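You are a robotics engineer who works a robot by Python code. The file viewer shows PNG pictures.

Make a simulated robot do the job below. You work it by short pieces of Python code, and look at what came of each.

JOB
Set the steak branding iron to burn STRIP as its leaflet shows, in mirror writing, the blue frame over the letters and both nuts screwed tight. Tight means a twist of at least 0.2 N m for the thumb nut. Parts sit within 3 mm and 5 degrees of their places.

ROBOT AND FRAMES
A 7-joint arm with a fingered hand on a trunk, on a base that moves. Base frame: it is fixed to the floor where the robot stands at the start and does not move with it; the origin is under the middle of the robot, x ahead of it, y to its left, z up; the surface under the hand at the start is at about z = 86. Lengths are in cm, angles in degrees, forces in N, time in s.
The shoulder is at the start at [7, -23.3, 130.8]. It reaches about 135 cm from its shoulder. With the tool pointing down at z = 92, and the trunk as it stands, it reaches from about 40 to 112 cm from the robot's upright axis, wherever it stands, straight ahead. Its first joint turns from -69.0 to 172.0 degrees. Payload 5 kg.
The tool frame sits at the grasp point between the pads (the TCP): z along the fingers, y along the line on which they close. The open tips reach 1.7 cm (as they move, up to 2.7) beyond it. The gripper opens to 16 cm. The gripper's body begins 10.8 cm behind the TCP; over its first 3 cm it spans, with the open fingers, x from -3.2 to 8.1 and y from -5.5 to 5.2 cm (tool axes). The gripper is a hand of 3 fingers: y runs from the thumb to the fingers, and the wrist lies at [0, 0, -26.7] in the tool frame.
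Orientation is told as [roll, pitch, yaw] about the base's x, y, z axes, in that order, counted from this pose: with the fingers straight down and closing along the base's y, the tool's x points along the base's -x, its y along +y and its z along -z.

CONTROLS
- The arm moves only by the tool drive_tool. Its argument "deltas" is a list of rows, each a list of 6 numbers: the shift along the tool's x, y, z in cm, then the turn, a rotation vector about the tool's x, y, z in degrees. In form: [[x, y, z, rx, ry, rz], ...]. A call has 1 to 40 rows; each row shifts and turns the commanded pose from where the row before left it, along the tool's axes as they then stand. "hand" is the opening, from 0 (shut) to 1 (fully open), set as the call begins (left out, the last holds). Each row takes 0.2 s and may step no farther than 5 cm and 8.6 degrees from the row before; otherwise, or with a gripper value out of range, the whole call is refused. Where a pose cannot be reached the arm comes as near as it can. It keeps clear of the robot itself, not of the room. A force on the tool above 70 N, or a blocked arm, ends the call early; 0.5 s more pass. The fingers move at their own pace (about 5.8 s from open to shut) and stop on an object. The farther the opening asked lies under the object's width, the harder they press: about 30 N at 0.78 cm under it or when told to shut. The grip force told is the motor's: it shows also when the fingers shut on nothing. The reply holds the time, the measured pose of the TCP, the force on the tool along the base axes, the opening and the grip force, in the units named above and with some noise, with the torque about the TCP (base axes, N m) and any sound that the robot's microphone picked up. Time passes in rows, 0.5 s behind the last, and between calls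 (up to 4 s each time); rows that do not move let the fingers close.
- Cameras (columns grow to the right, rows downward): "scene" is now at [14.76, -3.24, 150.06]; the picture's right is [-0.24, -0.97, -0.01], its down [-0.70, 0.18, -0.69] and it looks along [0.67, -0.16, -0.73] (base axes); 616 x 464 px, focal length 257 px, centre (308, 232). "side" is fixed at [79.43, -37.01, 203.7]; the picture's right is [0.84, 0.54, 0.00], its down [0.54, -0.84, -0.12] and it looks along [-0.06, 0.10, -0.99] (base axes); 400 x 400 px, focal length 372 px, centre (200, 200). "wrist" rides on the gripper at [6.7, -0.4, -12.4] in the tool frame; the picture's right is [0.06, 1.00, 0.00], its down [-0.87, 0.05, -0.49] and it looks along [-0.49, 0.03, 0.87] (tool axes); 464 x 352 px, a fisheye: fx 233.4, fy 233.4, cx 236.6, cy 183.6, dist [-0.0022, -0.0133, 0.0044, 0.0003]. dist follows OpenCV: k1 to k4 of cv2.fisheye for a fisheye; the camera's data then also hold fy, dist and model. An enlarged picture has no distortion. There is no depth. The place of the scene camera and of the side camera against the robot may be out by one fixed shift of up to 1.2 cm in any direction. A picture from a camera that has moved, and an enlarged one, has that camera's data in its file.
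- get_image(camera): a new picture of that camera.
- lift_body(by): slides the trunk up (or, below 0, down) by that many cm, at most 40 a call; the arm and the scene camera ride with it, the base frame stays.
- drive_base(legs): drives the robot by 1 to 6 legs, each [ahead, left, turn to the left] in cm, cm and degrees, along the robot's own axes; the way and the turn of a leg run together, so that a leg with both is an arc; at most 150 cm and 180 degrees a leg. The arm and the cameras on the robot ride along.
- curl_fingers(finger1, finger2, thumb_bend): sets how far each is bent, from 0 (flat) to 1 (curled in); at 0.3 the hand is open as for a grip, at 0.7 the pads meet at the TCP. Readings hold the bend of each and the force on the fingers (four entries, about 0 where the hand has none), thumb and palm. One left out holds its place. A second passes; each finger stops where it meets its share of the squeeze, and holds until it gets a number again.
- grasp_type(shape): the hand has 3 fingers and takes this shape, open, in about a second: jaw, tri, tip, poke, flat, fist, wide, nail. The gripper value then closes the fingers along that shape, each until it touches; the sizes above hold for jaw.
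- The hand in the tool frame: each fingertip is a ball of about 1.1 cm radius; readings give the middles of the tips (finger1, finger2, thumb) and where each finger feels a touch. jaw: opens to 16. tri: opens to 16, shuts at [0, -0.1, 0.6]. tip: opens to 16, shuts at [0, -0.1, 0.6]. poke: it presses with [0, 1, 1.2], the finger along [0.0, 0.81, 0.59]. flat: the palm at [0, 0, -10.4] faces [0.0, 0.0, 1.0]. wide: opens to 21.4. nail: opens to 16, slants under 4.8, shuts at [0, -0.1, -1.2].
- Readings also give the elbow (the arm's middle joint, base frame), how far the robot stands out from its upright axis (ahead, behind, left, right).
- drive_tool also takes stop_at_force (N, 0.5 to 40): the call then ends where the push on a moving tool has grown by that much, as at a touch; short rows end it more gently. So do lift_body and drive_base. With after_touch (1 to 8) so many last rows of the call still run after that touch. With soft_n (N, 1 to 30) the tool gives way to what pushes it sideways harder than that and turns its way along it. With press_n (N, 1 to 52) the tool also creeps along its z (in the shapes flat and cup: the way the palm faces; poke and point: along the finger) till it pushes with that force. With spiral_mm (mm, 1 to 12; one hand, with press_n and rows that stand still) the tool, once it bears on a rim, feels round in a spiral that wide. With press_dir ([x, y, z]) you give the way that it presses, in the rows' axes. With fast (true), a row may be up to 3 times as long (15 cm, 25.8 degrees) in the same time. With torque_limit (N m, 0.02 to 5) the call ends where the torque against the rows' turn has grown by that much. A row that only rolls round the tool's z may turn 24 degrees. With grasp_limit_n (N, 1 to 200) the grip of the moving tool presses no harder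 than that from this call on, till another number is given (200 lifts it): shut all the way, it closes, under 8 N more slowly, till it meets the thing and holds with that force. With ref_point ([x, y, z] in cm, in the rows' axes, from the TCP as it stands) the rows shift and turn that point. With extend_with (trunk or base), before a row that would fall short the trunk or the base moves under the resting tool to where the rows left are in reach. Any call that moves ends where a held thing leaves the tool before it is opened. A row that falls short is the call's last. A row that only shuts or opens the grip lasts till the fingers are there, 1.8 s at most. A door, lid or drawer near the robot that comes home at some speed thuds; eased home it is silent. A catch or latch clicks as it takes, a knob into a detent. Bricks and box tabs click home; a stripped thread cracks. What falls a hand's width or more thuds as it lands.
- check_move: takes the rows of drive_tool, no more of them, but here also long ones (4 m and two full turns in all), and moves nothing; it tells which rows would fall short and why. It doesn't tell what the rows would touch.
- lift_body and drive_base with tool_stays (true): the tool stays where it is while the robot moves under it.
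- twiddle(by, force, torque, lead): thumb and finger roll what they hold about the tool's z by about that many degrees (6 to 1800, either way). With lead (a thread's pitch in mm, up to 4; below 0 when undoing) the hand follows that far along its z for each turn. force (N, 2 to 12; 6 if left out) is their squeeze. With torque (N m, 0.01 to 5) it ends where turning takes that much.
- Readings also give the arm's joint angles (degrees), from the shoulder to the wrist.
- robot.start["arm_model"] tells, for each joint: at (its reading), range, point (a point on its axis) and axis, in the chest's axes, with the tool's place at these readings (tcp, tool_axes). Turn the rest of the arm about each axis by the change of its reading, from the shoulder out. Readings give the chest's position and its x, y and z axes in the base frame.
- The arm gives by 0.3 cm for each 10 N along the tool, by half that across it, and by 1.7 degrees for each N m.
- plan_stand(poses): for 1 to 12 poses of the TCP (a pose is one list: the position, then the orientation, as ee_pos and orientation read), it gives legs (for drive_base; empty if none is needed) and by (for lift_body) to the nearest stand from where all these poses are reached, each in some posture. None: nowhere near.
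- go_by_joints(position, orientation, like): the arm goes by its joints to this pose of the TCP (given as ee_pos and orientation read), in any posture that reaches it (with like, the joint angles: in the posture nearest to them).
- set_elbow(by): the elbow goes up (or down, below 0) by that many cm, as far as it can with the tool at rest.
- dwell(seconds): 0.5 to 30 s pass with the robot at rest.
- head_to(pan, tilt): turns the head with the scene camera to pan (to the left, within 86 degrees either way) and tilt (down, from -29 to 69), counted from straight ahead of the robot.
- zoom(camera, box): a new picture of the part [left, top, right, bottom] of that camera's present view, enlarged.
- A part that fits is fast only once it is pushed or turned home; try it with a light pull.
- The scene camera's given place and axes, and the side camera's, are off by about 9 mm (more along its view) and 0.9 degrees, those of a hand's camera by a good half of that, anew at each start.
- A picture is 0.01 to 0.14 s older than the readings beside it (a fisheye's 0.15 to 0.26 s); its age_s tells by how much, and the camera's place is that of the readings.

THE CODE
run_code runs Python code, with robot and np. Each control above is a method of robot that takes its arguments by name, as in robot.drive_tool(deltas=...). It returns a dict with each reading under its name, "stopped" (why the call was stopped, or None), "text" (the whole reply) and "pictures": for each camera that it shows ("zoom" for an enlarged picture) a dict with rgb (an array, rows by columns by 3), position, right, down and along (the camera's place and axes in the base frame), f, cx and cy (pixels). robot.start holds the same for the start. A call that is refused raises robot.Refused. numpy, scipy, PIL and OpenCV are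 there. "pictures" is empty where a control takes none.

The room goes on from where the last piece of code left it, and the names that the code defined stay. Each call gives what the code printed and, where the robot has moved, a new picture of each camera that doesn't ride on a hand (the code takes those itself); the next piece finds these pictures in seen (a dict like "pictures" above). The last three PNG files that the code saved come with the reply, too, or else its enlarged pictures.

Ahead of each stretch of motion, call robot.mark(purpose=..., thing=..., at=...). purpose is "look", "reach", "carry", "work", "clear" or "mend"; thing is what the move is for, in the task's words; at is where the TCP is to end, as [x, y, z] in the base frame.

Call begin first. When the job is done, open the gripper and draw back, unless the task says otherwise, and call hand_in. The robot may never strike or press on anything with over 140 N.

Request:
begin()

```text
The code runs in /workdir/runs/start0.
clock: 0.0
ee_pos: [51.6, -61.17, 114.32]
orientation: [0.1, 0.1, -0.1]
wrist_force: [-1.0, 0.5, 0.1]
wrist_torque: [0.01, 0.02, 0.03]
finger_gap: 15.98
grip_force: 0.0
shape: jaw
bend: [0.3, 0.3, 0.3]
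finger forces: [0.0, 0.1, 0.1, 0.0, 0.0, 0.0]
fingertips: [[1.53, 9.07, 0.7], [-1.46, 9.02, 0.74], [0.04, -9.21, 0.5]]
joint angles: [0.8, 119.4, -0.4, 119.6, -75.0, 25.3, 32.6]
elbow: [10.44, -71.83, 158.58]
trunk travel left (down, up): [-69.8, 24.2]
robot x, y, heading: [0.02, 0.21, 0.0]
stands out: [57.6, 28.0, 28.0, 83.1]
chest position: [0.29, -0.7, 130.8]
chest axes: [[1.0, 0.0, -0.0021], [0.0, 1.0, 0.0058], [0.0021, -0.0058, 1.0]]
head pan, tilt: [-14.1, 46.4]
at 0 s; pictures: scene, side
```

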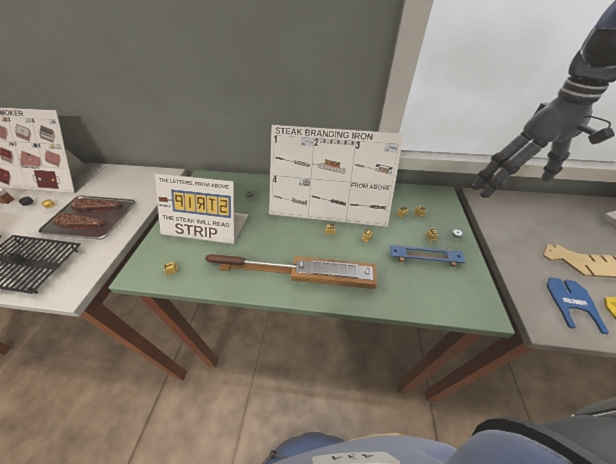

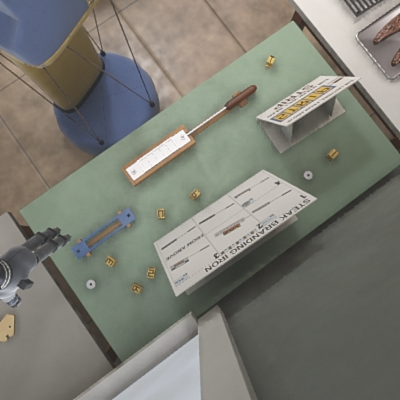

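```python
from PIL import Image
import os
def Z(cam,box,name):
    r=robot.zoom(camera=cam,box=box)
    p=r['pictures']['zoom']
    Image.fromarray(p['rgb']).save(name+'.png')
    return p
p=Z('scene',[262,115,412,235],'leaf')
print(p['rgb'].shape, {k:v for k,v in p.items() if k!='rgb'})
p=Z('scene',[150,165,250,250],'card')
p=Z('scene',[280,190,480,310],'parts')
print(robot.start.keys())
print(robot.start['arm_model'])
for c in ['scene','side']:
    print({k:v for k,v in robot.start['pictures'][c].items() if k!='rgb'})
```

```text
(464, 616, 3) {'position': array([ 14.76,  -3.24, 150.06]), 'right': array([-0.2429, -0.97  , -0.0051]), 'down': array([-0.704 ,  0.1799, -0.687 ]), 'along': array([ 0.6673, -0.1633, -0.7267]), 'f': 995.0, 'cx': 195.9, 'cy': 452.4, 'age_s': 0.021}
dict_keys(['stopped', 'text', 'clock', 'ee_pos', 'orientation', 'wrist_force', 'wrist_torque', 'finger_gap', 'grip_force', 'shape', 'bend', 'finger forces', 'fingertips', 'joint angles', 'elbow', 'trunk travel left (down, up)', 'robot x, y, heading', 'stands out', 'chest position', 'chest axes', 'head pan, tilt', 'pictures', 'arm_model'])
{'at': [0.82, 119.44, -0.41, 119.57, -74.99, 25.28, 32.65], 'range': [[-66.0, 170.0], [-23.0, 147.0], [-147.0, 147.0], [2.0, 144.0], [-84.0, 84.0], [-115.0, 115.0], [-172.0, 172.0]], 'point': [[6.72, -13.76, 0.15], [6.72, -22.56, 0.2], [6.58, -37.18, 8.57], [10.03, -71.32, 28.12], [48.93, -56.13, 19.76], [51.12, -59.61, 11.28], [51.14, -59.67, 5.78]], 'axis': [[0.0, -1.0, 0.0058], [-0.9999, -0.0001, -0.0165], [-0.0081, -0.868, 0.4965], [-0.0073, 0.4965, 0.868], [0.4864, -0.7567, 0.4369], [0.842, 0.5395, -0.0031], [0.0033, -0.0108, -0.9999]], 'slides': [False, False, False, False, False, False, False], 'tcp': [51.21, -59.9, -15.39], 'tool_axes': [[-1.0, 0.0, -0.0033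], [0.0, 0.9999, -0.0108], [0.0033, -0.0108, -0.9999]]}
{'position': array([ 14.76,  -3.24, 150.06]), 'right': array([-0.2429, -0.97  , -0.0051]), 'down': array([-0.704 ,  0.1799, -0.687 ]), 'along': array([ 0.6673, -0.1633, -0.7267]), 'f': 257.3, 'cx': 308.0, 'cy': 232.0, 'age_s': 0.021}
{'position': array([ 79.43, -37.01, 203.7 ]), 'right': array([0.8413, 0.5406, 0.    ]), 'down': array([ 0.537 , -0.8356, -0.1156]), 'along': array([-0.0625,  0.0973, -0.9933]), 'f': 372.2, 'cx': 200.0, 'cy': 200.0, 'age_s': 0.043}
at 0 s; pictures: leaf.png, card.png, parts.png
```

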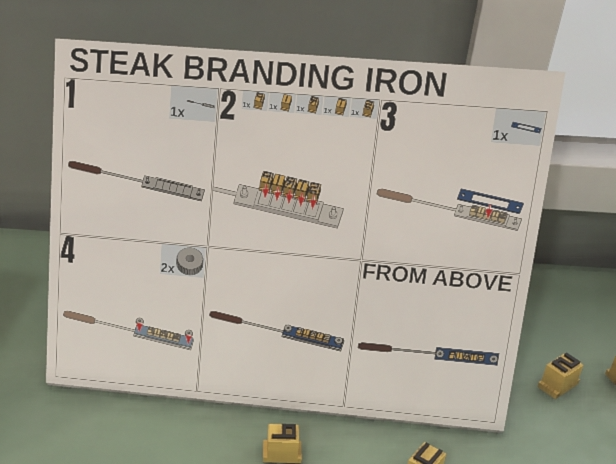

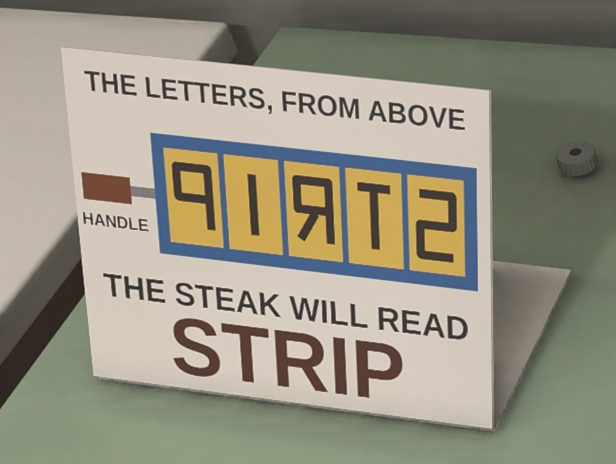

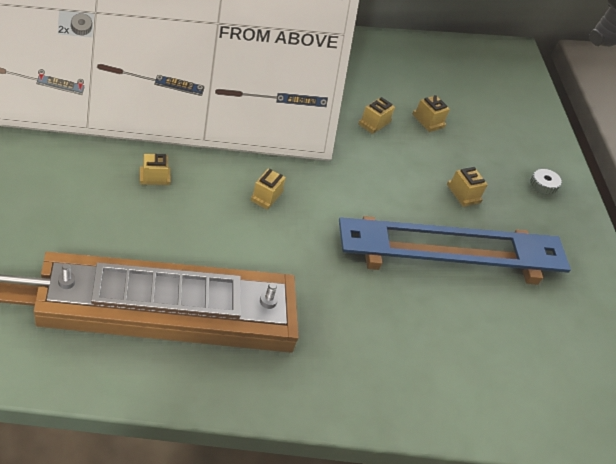

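```python
p=Z('scene',[305,130,405,190],'leaf2')
p=Z('scene',[285,245,385,300],'iron')
p=Z('side',[115,115,205,195],'iron_s')
print(p['rgb'].shape)
```

```text
(400, 400, 3)
at 0 s; pictures: leaf2.png, iron.png, iron_s.png
```

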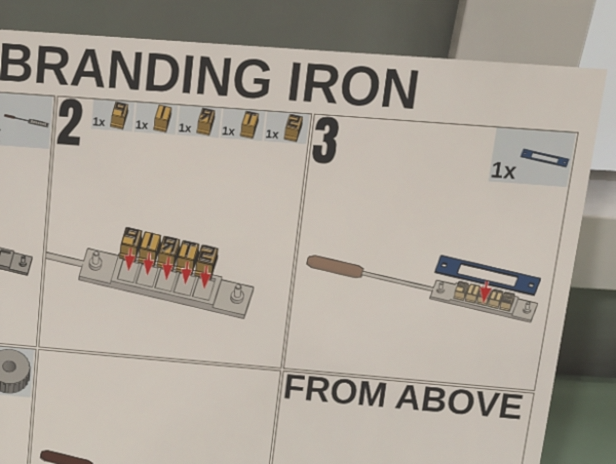

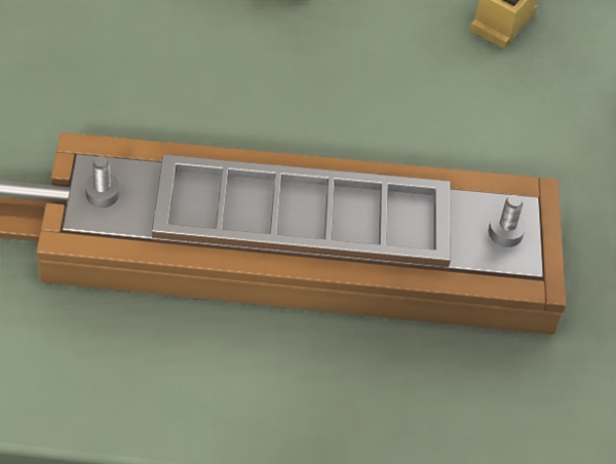

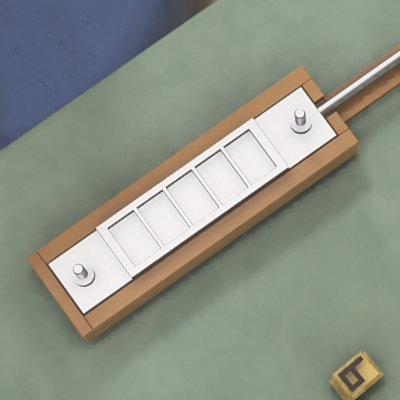

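```python
p=Z('side',[145,170,211,236],'l1')
p=Z('side',[98,242,164,308],'l2')
p=Z('side',[287,132,353,198],'l3')
```

```text
at 0 s; pictures: l1.png, l2.png, l3.png
```

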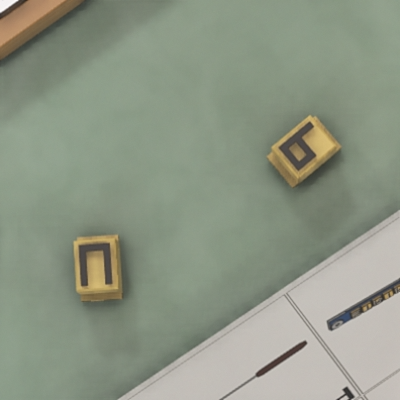

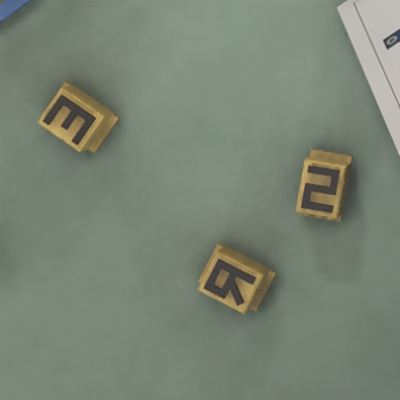

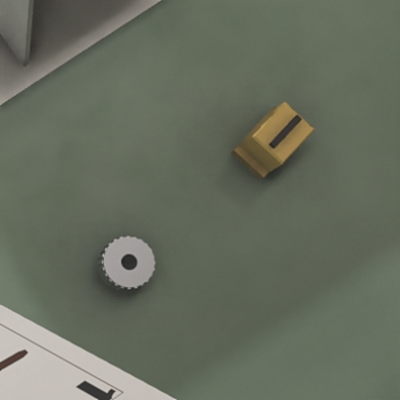

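```python
p=Z('side',[237,30,303,96],'l4')
p=Z('side',[62,198,142,298],'l5')
p=Z('side',[10,10,400,400],'l6')
```

```text
at 0 s; pictures: l4.png, l5.png, l6.png
```

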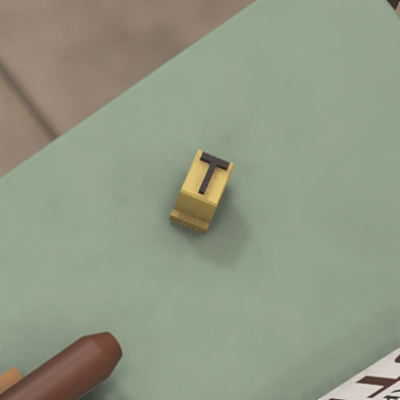

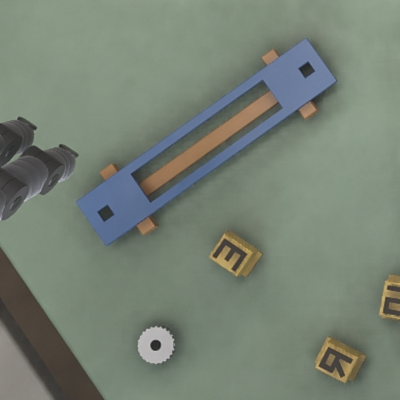

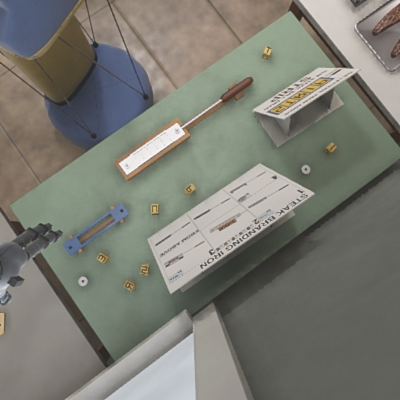

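```python
import cv2
from scipy.spatial.transform import Rotation as Rot
from PIL import ImageDraw
def ray(p,u,v):
    if p.get('model') is not None and 'dist' in p:
        K=np.array([[p['f'],0,p['cx']],[0,p['fy'],p['cy']],[0,0,1.]])
        q=cv2.fisheye.undistortPoints(np.array([[[u,v]]],float),K,np.array(p['dist'],float))[0,0]
        d=q[0]*np.array(p['right'])+q[1]*np.array(p['down'])+np.array(p['along'])
    else:
        d=(u-p['cx'])/p['f']*np.array(p['right'])+(v-p['cy'])/p['f']*np.array(p['down'])+np.array(p['along'])
    return np.array(p['position'],float),d/np.linalg.norm(d)
def onz(p,u,v,z):
    o,d=ray(p,u,v); return o+d*(z-o[2])/d[2]
def proj(p,X):
    X=np.atleast_2d(X)-np.array(p['position'])
    x=X@np.array(p['right']);y=X@np.array(p['down']);z=X@np.array(p['along'])
    if p.get('model') is not None and 'dist' in p:
        r=np.hypot(x,y);th=np.arctan2(r,z);k=p['dist']
        td=th*(1+k[0]*th**2+k[1]*th**4+k[2]*th**6+k[3]*th**8)
        return np.stack([p['cx']+p['f']*td*x/np.maximum(r,1e-9),p['cy']+p['fy']*td*y/np.maximum(r,1e-9)],-1)
    return np.stack([p['cx']+p['f']*x/z,p['cy']+p['f']*y/z],-1)
def tri(*obs):
    A=np.zeros((3,3));b=np.zeros(3);R=[]
    for p,u,v in obs:
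        o,d=ray(p,u,v);M=np.eye(3)-np.outer(d,d);A+=M;b+=M@o;R.append((o,M))
    X=np.linalg.solve(A,b)
    return X,[float(np.linalg.norm(M@(X-o))) for o,M in R]
def ortho(p,c,z,half,s=40,name=None,grid=1):
    # top view, up = +x, left = +y
    hx,hy=(half,half) if np.isscalar(half) else half
    H=int(2*hx*s);W=int(2*hy*s)
    xs=c[0]+hx-(np.arange(H)+.5)/s; ys=c[1]+hy-(np.arange(W)+.5)/s
    X,Y=np.meshgrid(xs,ys,indexing='ij')
    uv=proj(p,np.stack([X.ravel(),Y.ravel(),np.full(X.size,z)],-1)).reshape(H,W,2).astype(np.float32)-0.5
    im=cv2.remap(p['rgb'],uv[...,0],uv[...,1],cv2.INTER_CUBIC)
    if grid:
        im=im.copy()
        for x in np.arange(np.ceil((c[0]-hx)/grid)*grid,c[0]+hx,grid):
            r=int((c[0]+hx-x)*s); cv2.line(im,(0,r),(8,r),(255,0,0),1); cv2.putText(im,f'{x:.0f}',(10,r+4),0,0.35,(255,0,0),1)
        for y in np.arange(np.ceil((c[1]-hy)/grid)*grid,c[1]+hy,grid):
            r=int((c[1]+hy-y)*s); cv2.line(im,(r,0),(r,8),(255,0,0),1); cv2.putText(im,f'{y:.0f}',(r-8,20),0,0.35,(255,0,0),1)
    if name: Image.fromarray(im).save(name+'.png')
    return im
def save(im,name,k=1):
    if k!=1: im=cv2.resize(im,None,fx=k,fy=k,interpolation=cv2.INTER_CUBIC)
    Image.fromarray(im).save(name+'.png')
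def ZZ(cam,box): return robot.zoom(camera=cam,box=[float(b) for b in box])['pictures']['zoom']
S0=robot.start['pictures']
np.set_printoptions(precision=2,suppress=True)
items={'P':((330,229),(195,195)),'U':((367,235),(161,214)),'E':((432,234),(111,261)),'S':((403,211),(151,272)),'R':((420,211),(137,288)),'T':((171,268),(270,61)),'n1':((457,233),(91,284)),'n2':((249,194),(308,175)),'sa':((302,266),(182,141)),'sb':((367,270),(133,171))}
ZS={}
for k,(a,b) in items.items():
    print(k,tri((S0['scene'],*a),(S0['side'],*b)))
    ZS[k]=(ZZ('scene',[a[0]-26,a[1]-20,a[0]+26,a[1]+20]),ZZ('side',[b[0]-17,b[1]-17,b[0]+17,b[1]+17]))
ZS['I']=(None,ZZ('side',[332-17,155-17,332+17,155+17]))
def pair(k):
    a,b=ZS[k]; im=np.zeros((464,1016,3),np.uint8); im[:,:616]=a['rgb']; im[:400,616:]=b['rgb']; return im
save(np.vstack([pair('P'),pair('S')]),'a');save(np.vstack([pair('R'),pair('T')]),'b');save(np.vstack([pair('sa'),pair('sb')]),'c')
```

```text
P (array([ 70.25, -24.82,  88.85]), [0.5026318207234576, 0.502631820723456])
U (array([ 64.66, -35.53,  88.94]), [0.4788330727039681, 0.47883307270397546])
E (array([ 59.79, -55.82,  89.14]), [0.381818636020291, 0.3818186360202787])
S (array([ 71.84, -51.93,  89.45]), [0.38793411324627963, 0.3879341132462805])
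R (array([ 70.9 , -58.24,  88.86]), [0.41637518857813566, 0.41637518857811795])
T (array([66.77, 24.85, 88.91]), [0.10790848535201182, 0.10790848535202341])
n1 (array([ 58.6 , -64.76,  88.46]), [0.5782014062699844, 0.5782014062699875])
n2 (array([96.57, -0.31, 88.17]), [0.3175696618191518, 0.3175696618191582])
sa (array([ 57.56, -12.51,  89.33]), [0.6459412463561143, 0.6459412463561163])
sb (array([ 50.49, -29.14,  91.31]), [0.5104169849138782, 0.5104169849138692])
at 0 s; pictures: a.png, b.png, c.png
```

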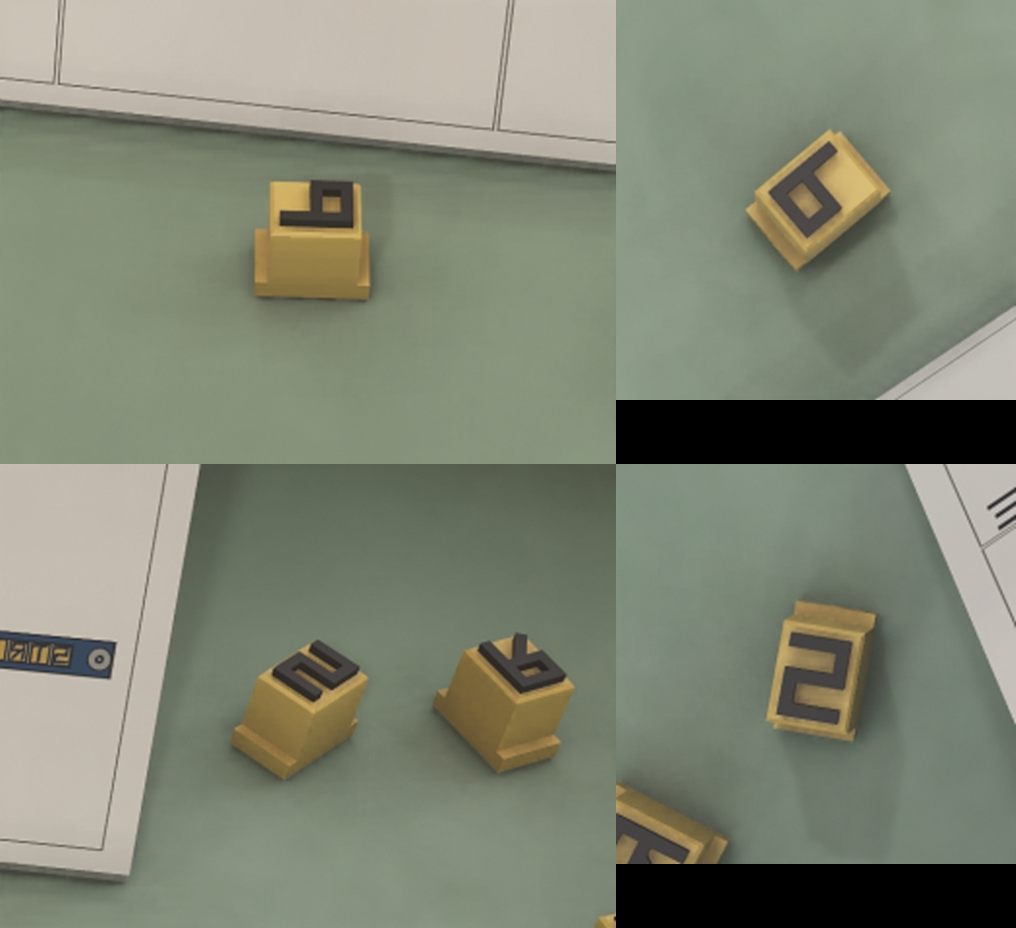

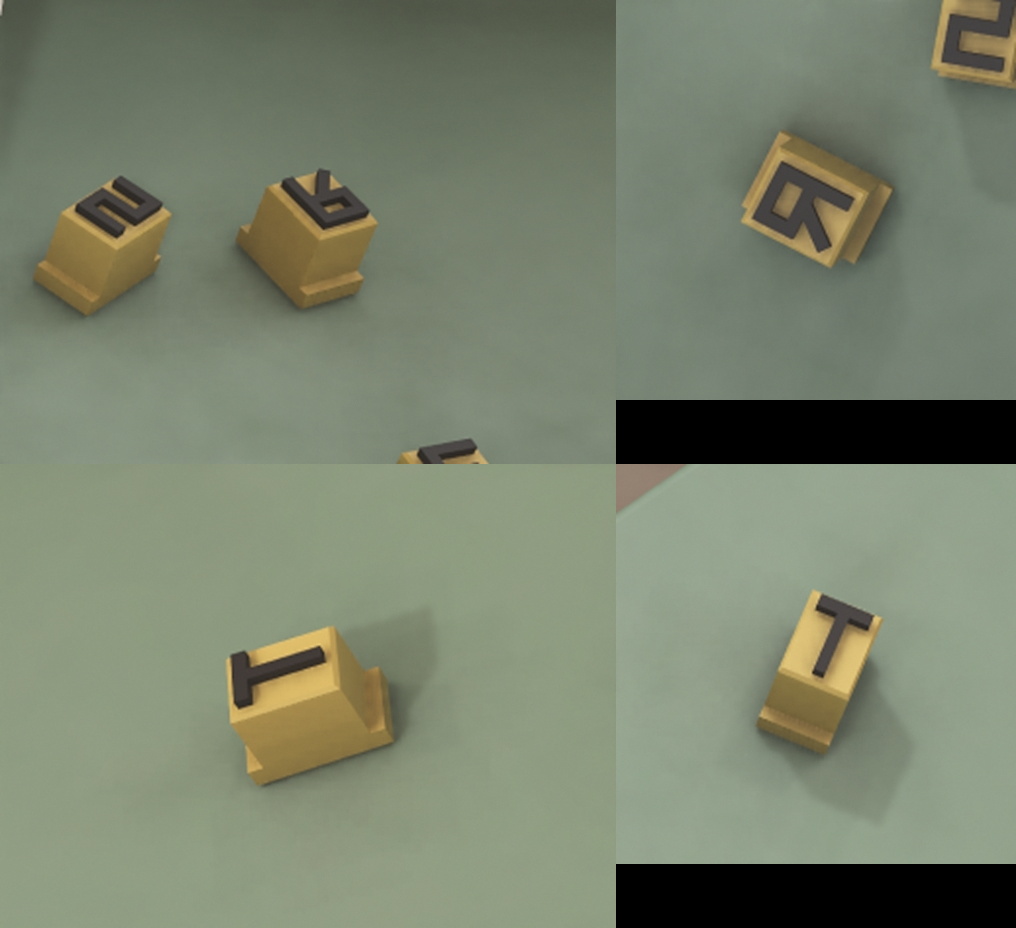

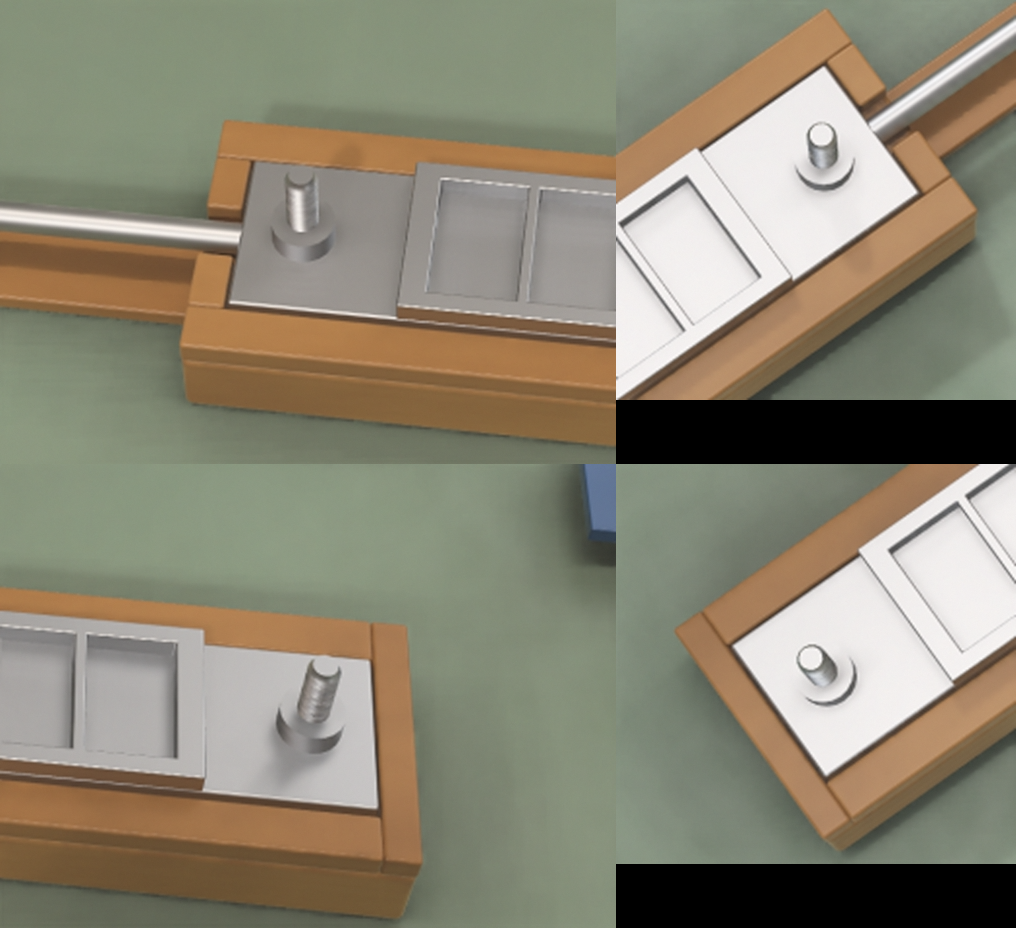

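```python
r=robot.get_image(camera='wrist'); W0=r['pictures']['wrist']; print({k:v for k,v in W0.items() if k!='rgb'}); print(r['text'])
save(W0['rgb'],'a',2)
H1=ZZ('scene',[460,120,566,200]); H2=ZZ('side',[15,210,80,275])
save(H1['rgb'],'b',1.5); save(H2['rgb'],'c',2)
```

```text
{'position': array([ 44.95, -61.62, 126.75]), 'right': array([-0.06,  1.  ,  0.  ]), 'down': array([0.87, 0.06, 0.49]), 'along': array([ 0.49,  0.03, -0.87]), 'f': 233.4, 'cx': 236.6, 'cy': 183.6, 'fy': 233.4, 'dist': array([-0.  , -0.01,  0.  ,  0.  ]), 'model': 'fisheye', 'age_s': 0.198}
taken
at 0 s; pictures: a.png, b.png, c.png
```

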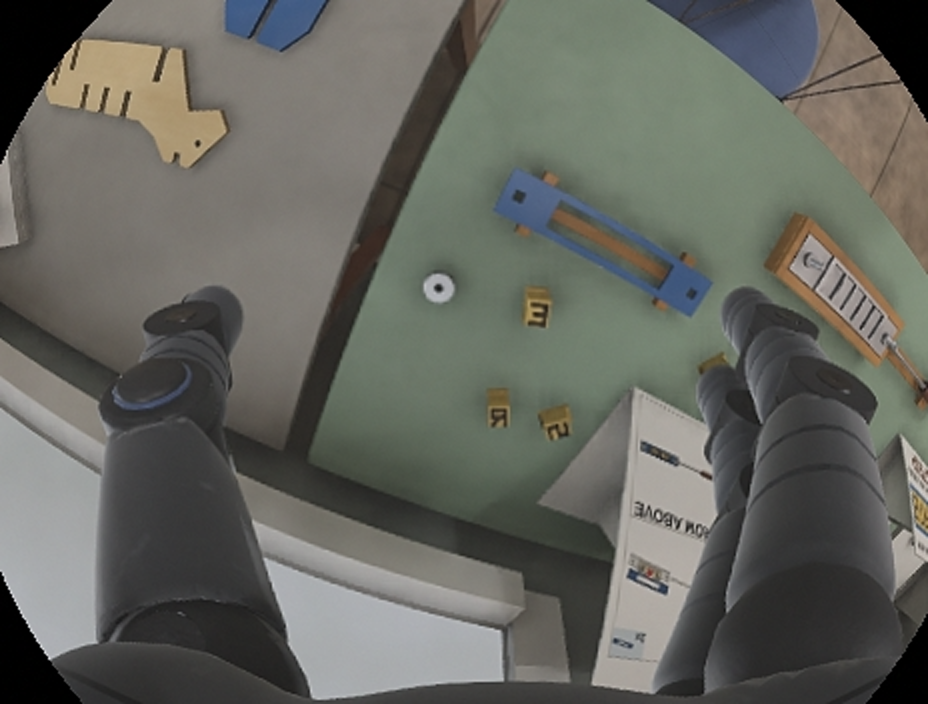

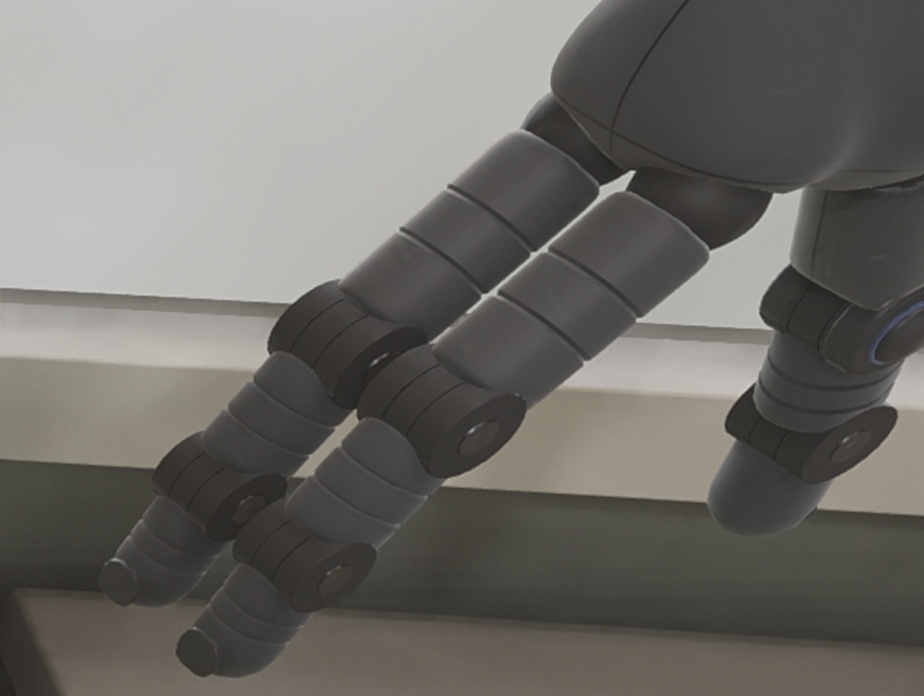

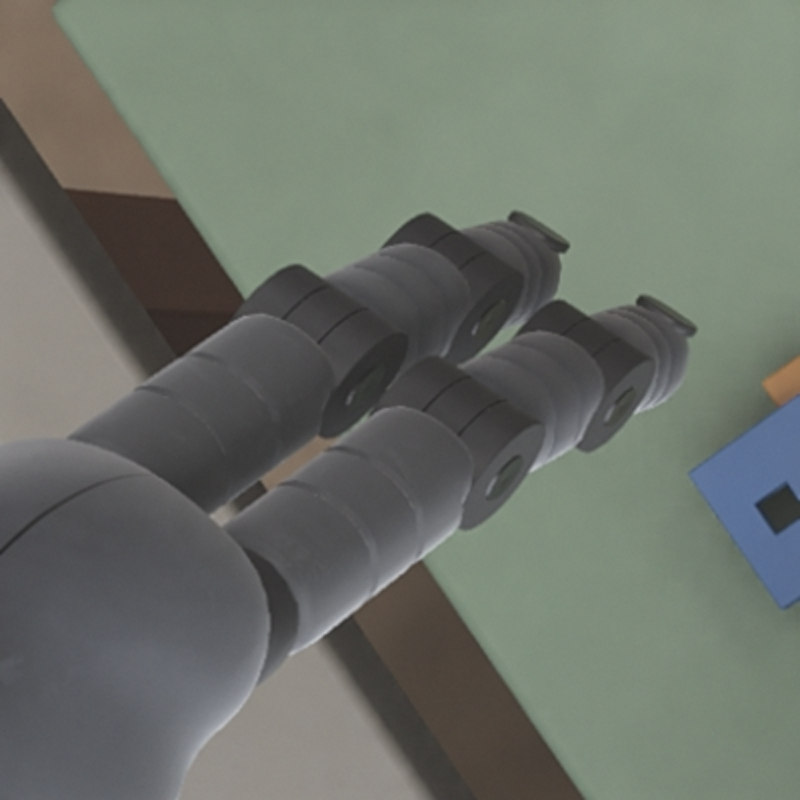

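```python
np.set_printoptions(precision=3,suppress=True)
print({k:v for k,v in W0.items() if k!='rgb'})
Wf=ZZ('wrist',[240,75,366,170]); print(Wf['rgb'].shape,{k:v for k,v in Wf.items() if k!='rgb'})
Wl=ZZ('wrist',[225,175,305,235]); Wi=ZZ('wrist',[365,100,464,195]); Wn=ZZ('wrist',[205,118,285,178])
Sf=ZZ('scene',[385,222,472,287]); Df=ZZ('side',[72,200,136,264])
def side_by(*ps):
    ims=[p['rgb'] if isinstance(p,dict) else p for p in ps]
    h=max(i.shape[0] for i in ims)
    return np.hstack([np.pad(i,((0,h-i.shape[0]),(0,0),(0,0))) for i in ims])
save(Wf['rgb'],'a',2);save(Sf['rgb'],'b',2);save(Df['rgb'],'c',2)
```

```text
{'position': array([ 44.95, -61.62, 126.75]), 'right': array([-0.064,  0.998,  0.   ]), 'down': array([0.869, 0.055, 0.491]), 'along': array([ 0.49 ,  0.032, -0.871]), 'f': 233.4, 'cx': 236.6, 'cy': 183.6, 'fy': 233.4, 'dist': array([-0.002, -0.013,  0.004,  0.   ]), 'model': 'fisheye', 'age_s': 0.198}
(464, 464, 3) {'position': array([ 44.95, -61.62, 126.75]), 'right': array([-0.064,  0.998,  0.   ]), 'down': array([0.869, 0.055, 0.491]), 'along': array([ 0.49 ,  0.032, -0.871]), 'f': 696.2, 'cx': -10.4, 'cy': 451.0, 'age_s': 0.198}
at 0 s; pictures: a.png, b.png, c.png
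```

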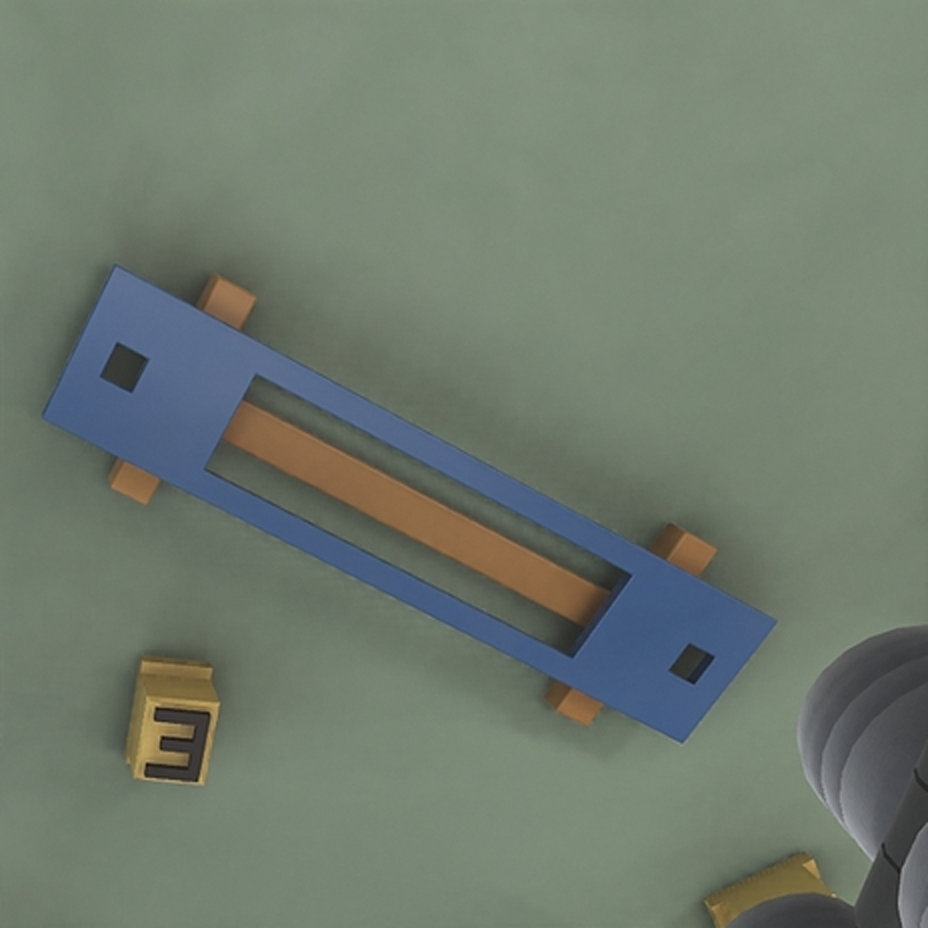

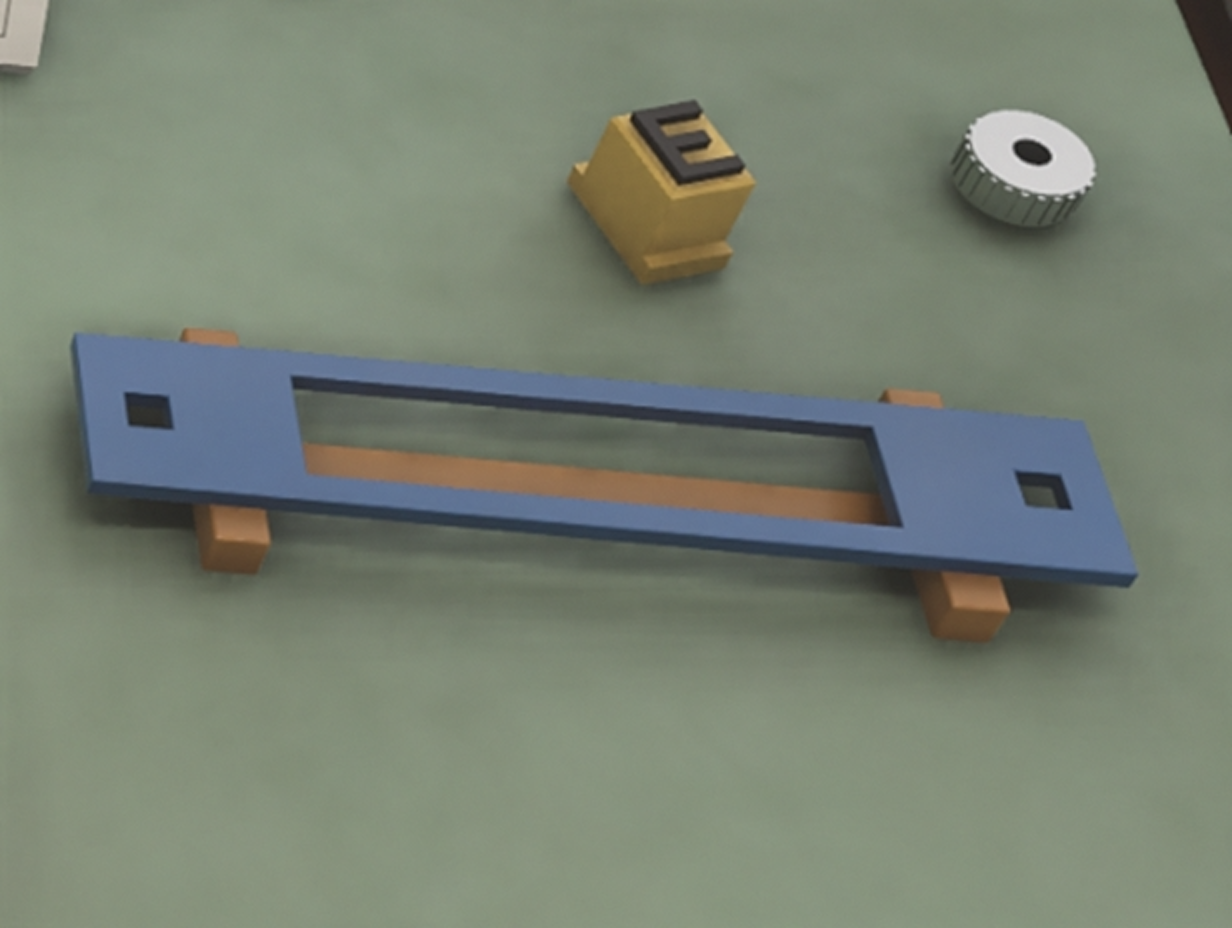

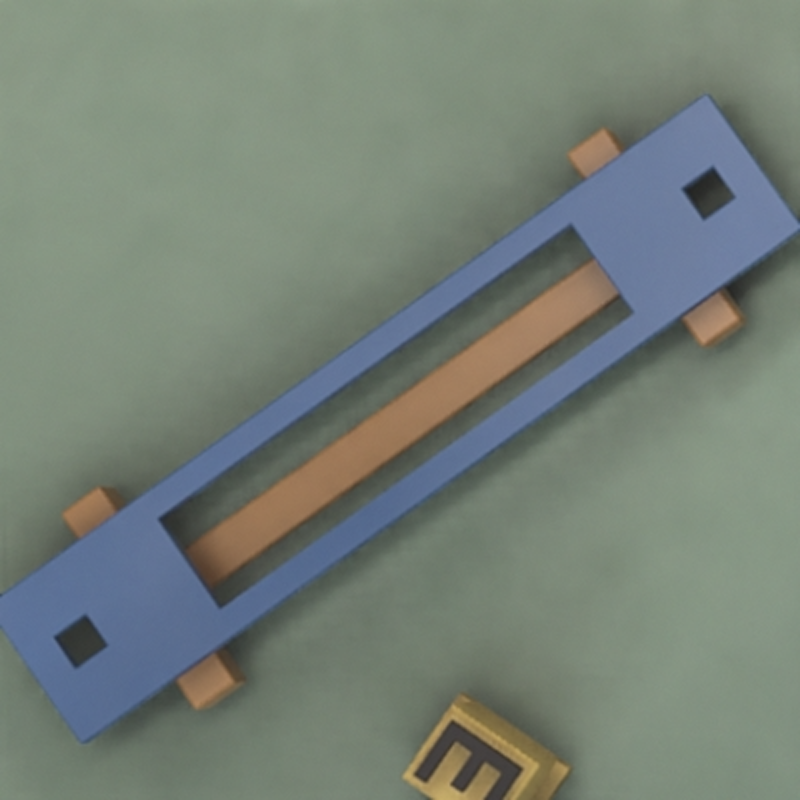

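```python
save(Wl['rgb'],'a',2);save(Wi['rgb'],'b',2);save(np.vstack([pair('n1'),pair('n2')]),'c')
```

```text
at 0 s; pictures: a.png, b.png, c.png
```

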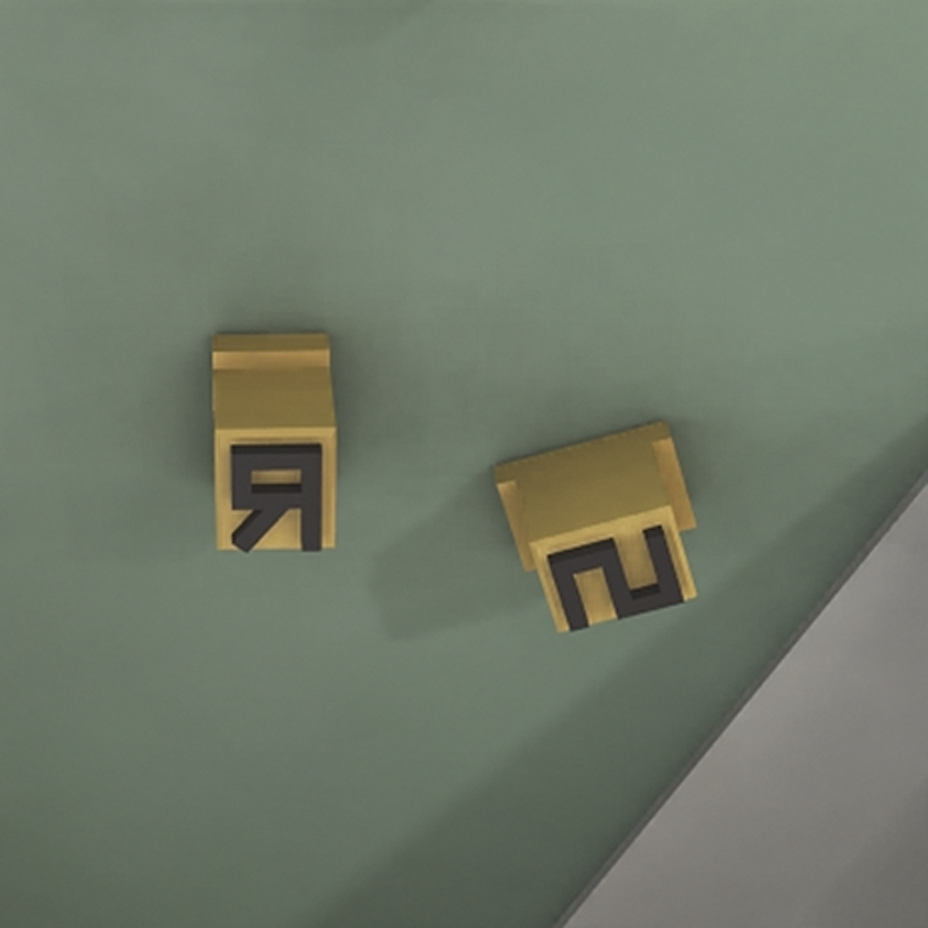

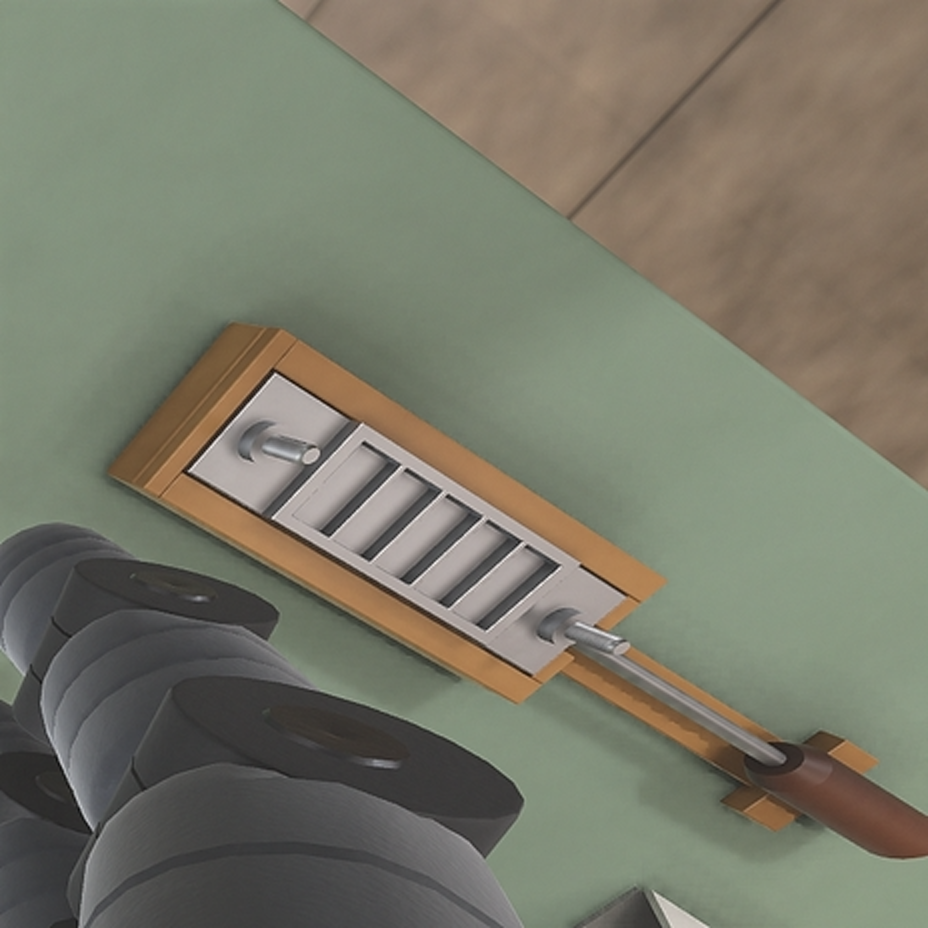

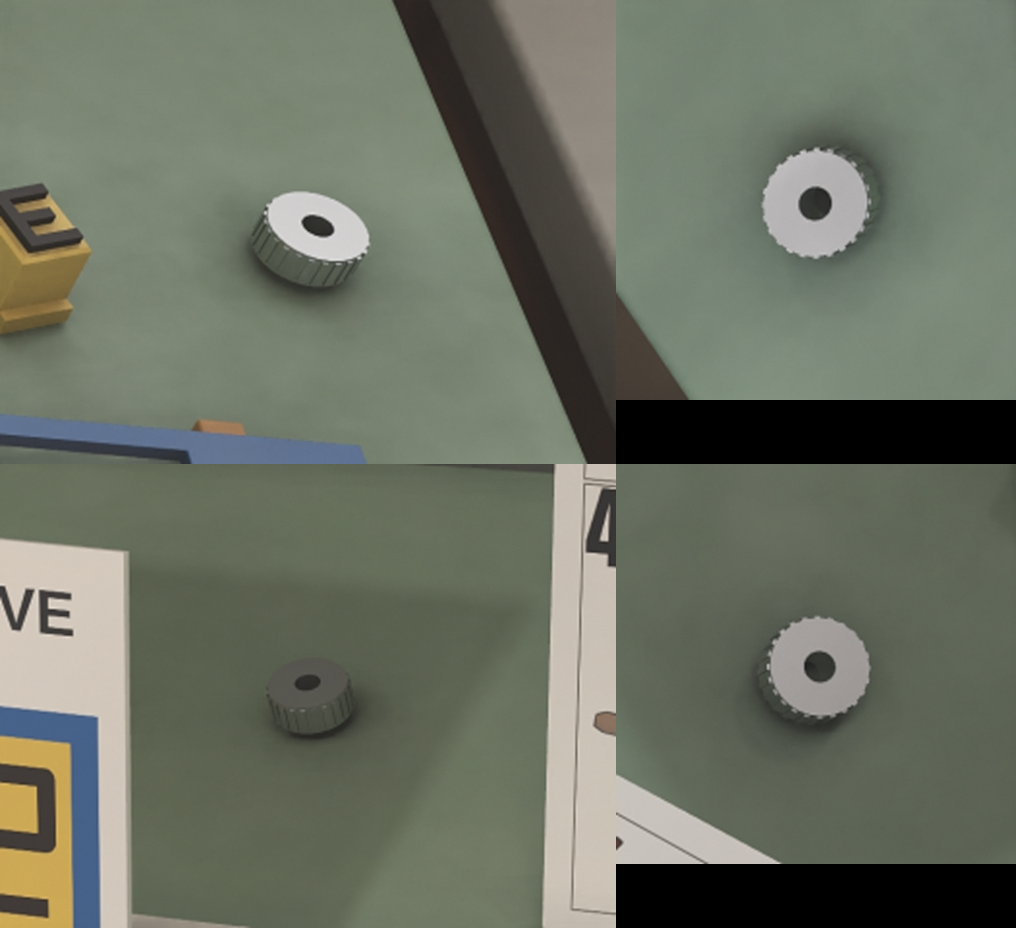

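```python
from scipy.optimize import least_squares
def darkc(p,u,v,rad=25,thr=None):
    g=p['rgb'].astype(float).mean(2);yy,xx=np.mgrid[:g.shape[0],:g.shape[1]]
    m=(xx+.5-u)**2+(yy+.5-v)**2<rad**2
    t=(np.percentile(g[m],5)+np.percentile(g[m],80))/2 if thr is None else thr
    k=m&(g<t);return xx[k].mean()+.5,yy[k].mean()+.5
uv=proj(Wn,onz(W0,219,144,88))[0]; nw=darkc(Wn,*uv,22); print(uv,nw)
OBS=[]  # (point,cam,pic,u,v,sigma px)
def ob(n,cam,p,u,v,k=1,s=1.0): OBS.append((n,cam,{a:b for a,b in p.items() if a!='rgb'},u/k,v/k,s))
for n,s,d,w in [('fA',(92,481),(709,95),(776,621)),('fB',(75,334),None,(683,743)),('fC',(1137,573),None,(116,265)),('fD',(1083,421),(84,744),(42,415)),
  ('wA',(306,474),(571,224),(633,573)),('wB',(291,376),(633,312),(573,657)),('wC',(903,527),(159,518),(256,373)),('wD',(873,427),(220,607),(205,469))]:
    ob(n,'scene',Sf,*s,2); ob(n,'wrist',Wf,*w,2)
    if d: ob(n,'side',Df,*d,2)
for n,k,s,d,w in [('sa','sa',(301,175),(206,134),(621,648)),('pFH','sa',(254,161),(303,194),(532,677)),('pNH','sa',(228,303),(208,66),(628,597)),
   ('sb','sb',(325,201),(195,195),(311,455)),('pFE','sb',(370,196),(210,311),(188,471)),('pNE','sb',(378,343),(117,183),(276,373)),
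   ('kFH','sa',(440,179),(146,276),(485,632)),('kNH','sa',(426,292),(71,176),(561,566)),('kFE','sb',(178,178),(346,189),(294,514)),('kNE','sb',(177,294),(272,87),(364,442))]:
    ob(n,'scene',ZS[k][0],*s);ob(n,'side',ZS[k][1],*d);ob(n,'wrist',Wi,*w,2)
ob('n1','scene',ZS['n1'][0],*darkc(ZS['n1'][0],317.5,226,22));ob('n1','side',ZS['n1'][1],*darkc(ZS['n1'][1],199,203));ob('n1','wrist',Wn,*nw)
ob('n2','scene',ZS['n2'][0],307.5,218.5);ob('n2','side',ZS['n2'][1],*darkc(ZS['n2'][1],203.5,202.5))
ob('Tfoot','scene',ZS['T'][0],323,187,s=2);ob('Tfoot','side',ZS['T'][1],202,210,s=2)
ob('Tb','scene',ZS['T'][0],393,277,s=2);ob('Tb','side',ZS['T'][1],141,263,s=2)
ob('Pb','scene',ZS['P'][0],368,300,s=2);ob('Pb','side',ZS['P'][1],131,213,s=2)
ob('Pl','scene',ZS['P'][0],331,202,s=2);ob('Pl','side',ZS['P'][1],190,201,s=2)
ob('Rc','scene',ZS['R'][0],377,224,s=2);ob('Rc','side',ZS['R'][1],126,220,s=2);ob('Rc','wrist',Wl,216,430,2)
ob('Sc','scene',ZS['S'][0],368,214,s=2);ob('Sc','side',ZS['S'][1],151,256,s=2);ob('Sc','wrist',Wl,531,541,2)
ob('nail2','scene',H1,118,581,1.5,3);ob('nail2','side',H2,667,315,2,2)
ob('nail1','scene',H1,197,651,1.5,3);ob('nail1','side',H2,539,232,2,2)
CAL={'scene':np.zeros(6),'side':np.zeros(6),'wrist':np.zeros(6)}
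def cor(p,cam,c=None):
    c=CAL[cam] if c is None else c
    R=np.stack([p['right'],p['down'],p['along']],1)
    U,_,Vt=np.linalg.svd(R);R=U@Vt
    R2=R@Rot.from_rotvec(np.radians(c[3:])).as_matrix()
    q=dict(p);q['position']=np.array(p['position'])+R@c[:3];q['right'],q['down'],q['along']=R2.T
    return q
PRI={'scene':[.8,.8,1.,.6,.6,.6],'side':[.8,.8,1.,.6,.6,.6],'wrist':[.3,.3,.4,.3,.3,.3]}
PTS={}
def BA(extra=None,verbose=True):
    names=sorted({o[0] for o in OBS})
    names=[n for n in names if sum(o[0]==n for o in OBS)>1]
    X0=[tri(*[(cor(o[2],o[1]),o[3],o[4]) for o in OBS if o[0]==n])[0] for n in names]
    cams=list(CAL)
    O=[o for o in OBS if o[0] in names]
    def f(x):
        C={c:x[6*i:6*i+6] for i,c in enumerate(cams)}
        P=dict(zip(names,x[6*len(cams):].reshape(-1,3)))
        r=[]
        for n,cam,p,u,v,s in O:
            r+=list((proj(cor(p,cam,C[cam]),P[n])[0]-[u,v])/s)
        for c in cams: r+=list(C[c]/PRI[c])
        if extra: r+=list(extra(P,C))
        return np.array(r)
    s=least_squares(f,np.concatenate([CAL[c] for c in cams]+X0),loss='soft_l1',f_scale=2)
    for i,c in enumerate(cams): CAL[c]=s.x[6*i:6*i+6]
    PTS.update(zip(names,s.x[6*len(cams):].reshape(-1,3)))
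    r=f(s.x)[:2*len(O)].reshape(-1,2)
    if verbose:
        print('rms',np.sqrt((r**2).mean()),CAL)
        for o,e in zip(O,r):
            if np.abs(e).max()>2.2: print('  out',o[0],o[1],e)
    return s
def flat(P,C):
    r=[]
    for g in (['pFH','pNH','pFE','pNE'],['kFH','kNH','kFE','kNE'],['sa','sb'],['n1','n2'],['fA','fB','fC','fD','wA','wB','wC','wD'],['Tb','Pb'],['Rc','Sc']):
        z=np.array([P[k][2] for k in g]); r+=list((z-z.mean())/0.02)
    return r
s=BA(flat)
for k,v in PTS.items(): print(k,v)
```

```text
[ 82.805 215.137] (np.float64(85.83693693693694), np.float64(217.14504504504504))
rms 0.37084850181876067 {'scene': array([-0.893, -0.826,  0.185, -0.646,  0.183,  0.51 ]), 'side': array([ 0.011, -0.377,  0.609,  0.04 ,  0.614,  0.317]), 'wrist': array([-0.132, -0.085, -0.057,  0.216, -0.08 , -0.574])}
Pb [ 69.32 -25.27  86.69]
Pl [ 70.713 -24.446  89.544]
Rc [ 69.976 -58.694  89.227]
Sc [ 71.94  -52.91   89.228]
Tb [67.263 24.426 86.693]
Tfoot [68.171 25.089 89.657]
fA [ 55.571 -38.475  88.195]
fB [ 59.371 -39.978  88.202]
fC [ 47.733 -58.316  88.203]
fD [ 51.522 -59.828  88.199]
kFE [ 53.864 -25.998  89.978]
kFH [ 58.329 -14.686  89.968]
kNE [ 50.736 -24.746  89.971]
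kNH [ 55.174 -13.465  89.967]
n1 [ 58.826 -64.     87.958]
n2 [97.57   0.307 87.969]
nail1 [ 49.566 -51.244 113.637]
nail2 [ 52.574 -51.239 113.649]
pFE [ 52.519 -30.599  89.377]
pFH [ 60.526 -10.416  89.363]
pNE [ 48.565 -29.042  89.377]
pNH [56.496 -8.829 89.368]
sa [ 57.943 -11.054  91.92 ]
sb [ 51.121 -28.377  91.922]
wA [ 54.514 -42.951  88.202]
wB [ 57.019 -43.957  88.206]
wC [ 50.023 -54.347  88.203]
wD [ 52.52  -55.333  88.208]
at 0 s; pictures: none, as the robot has not moved
```

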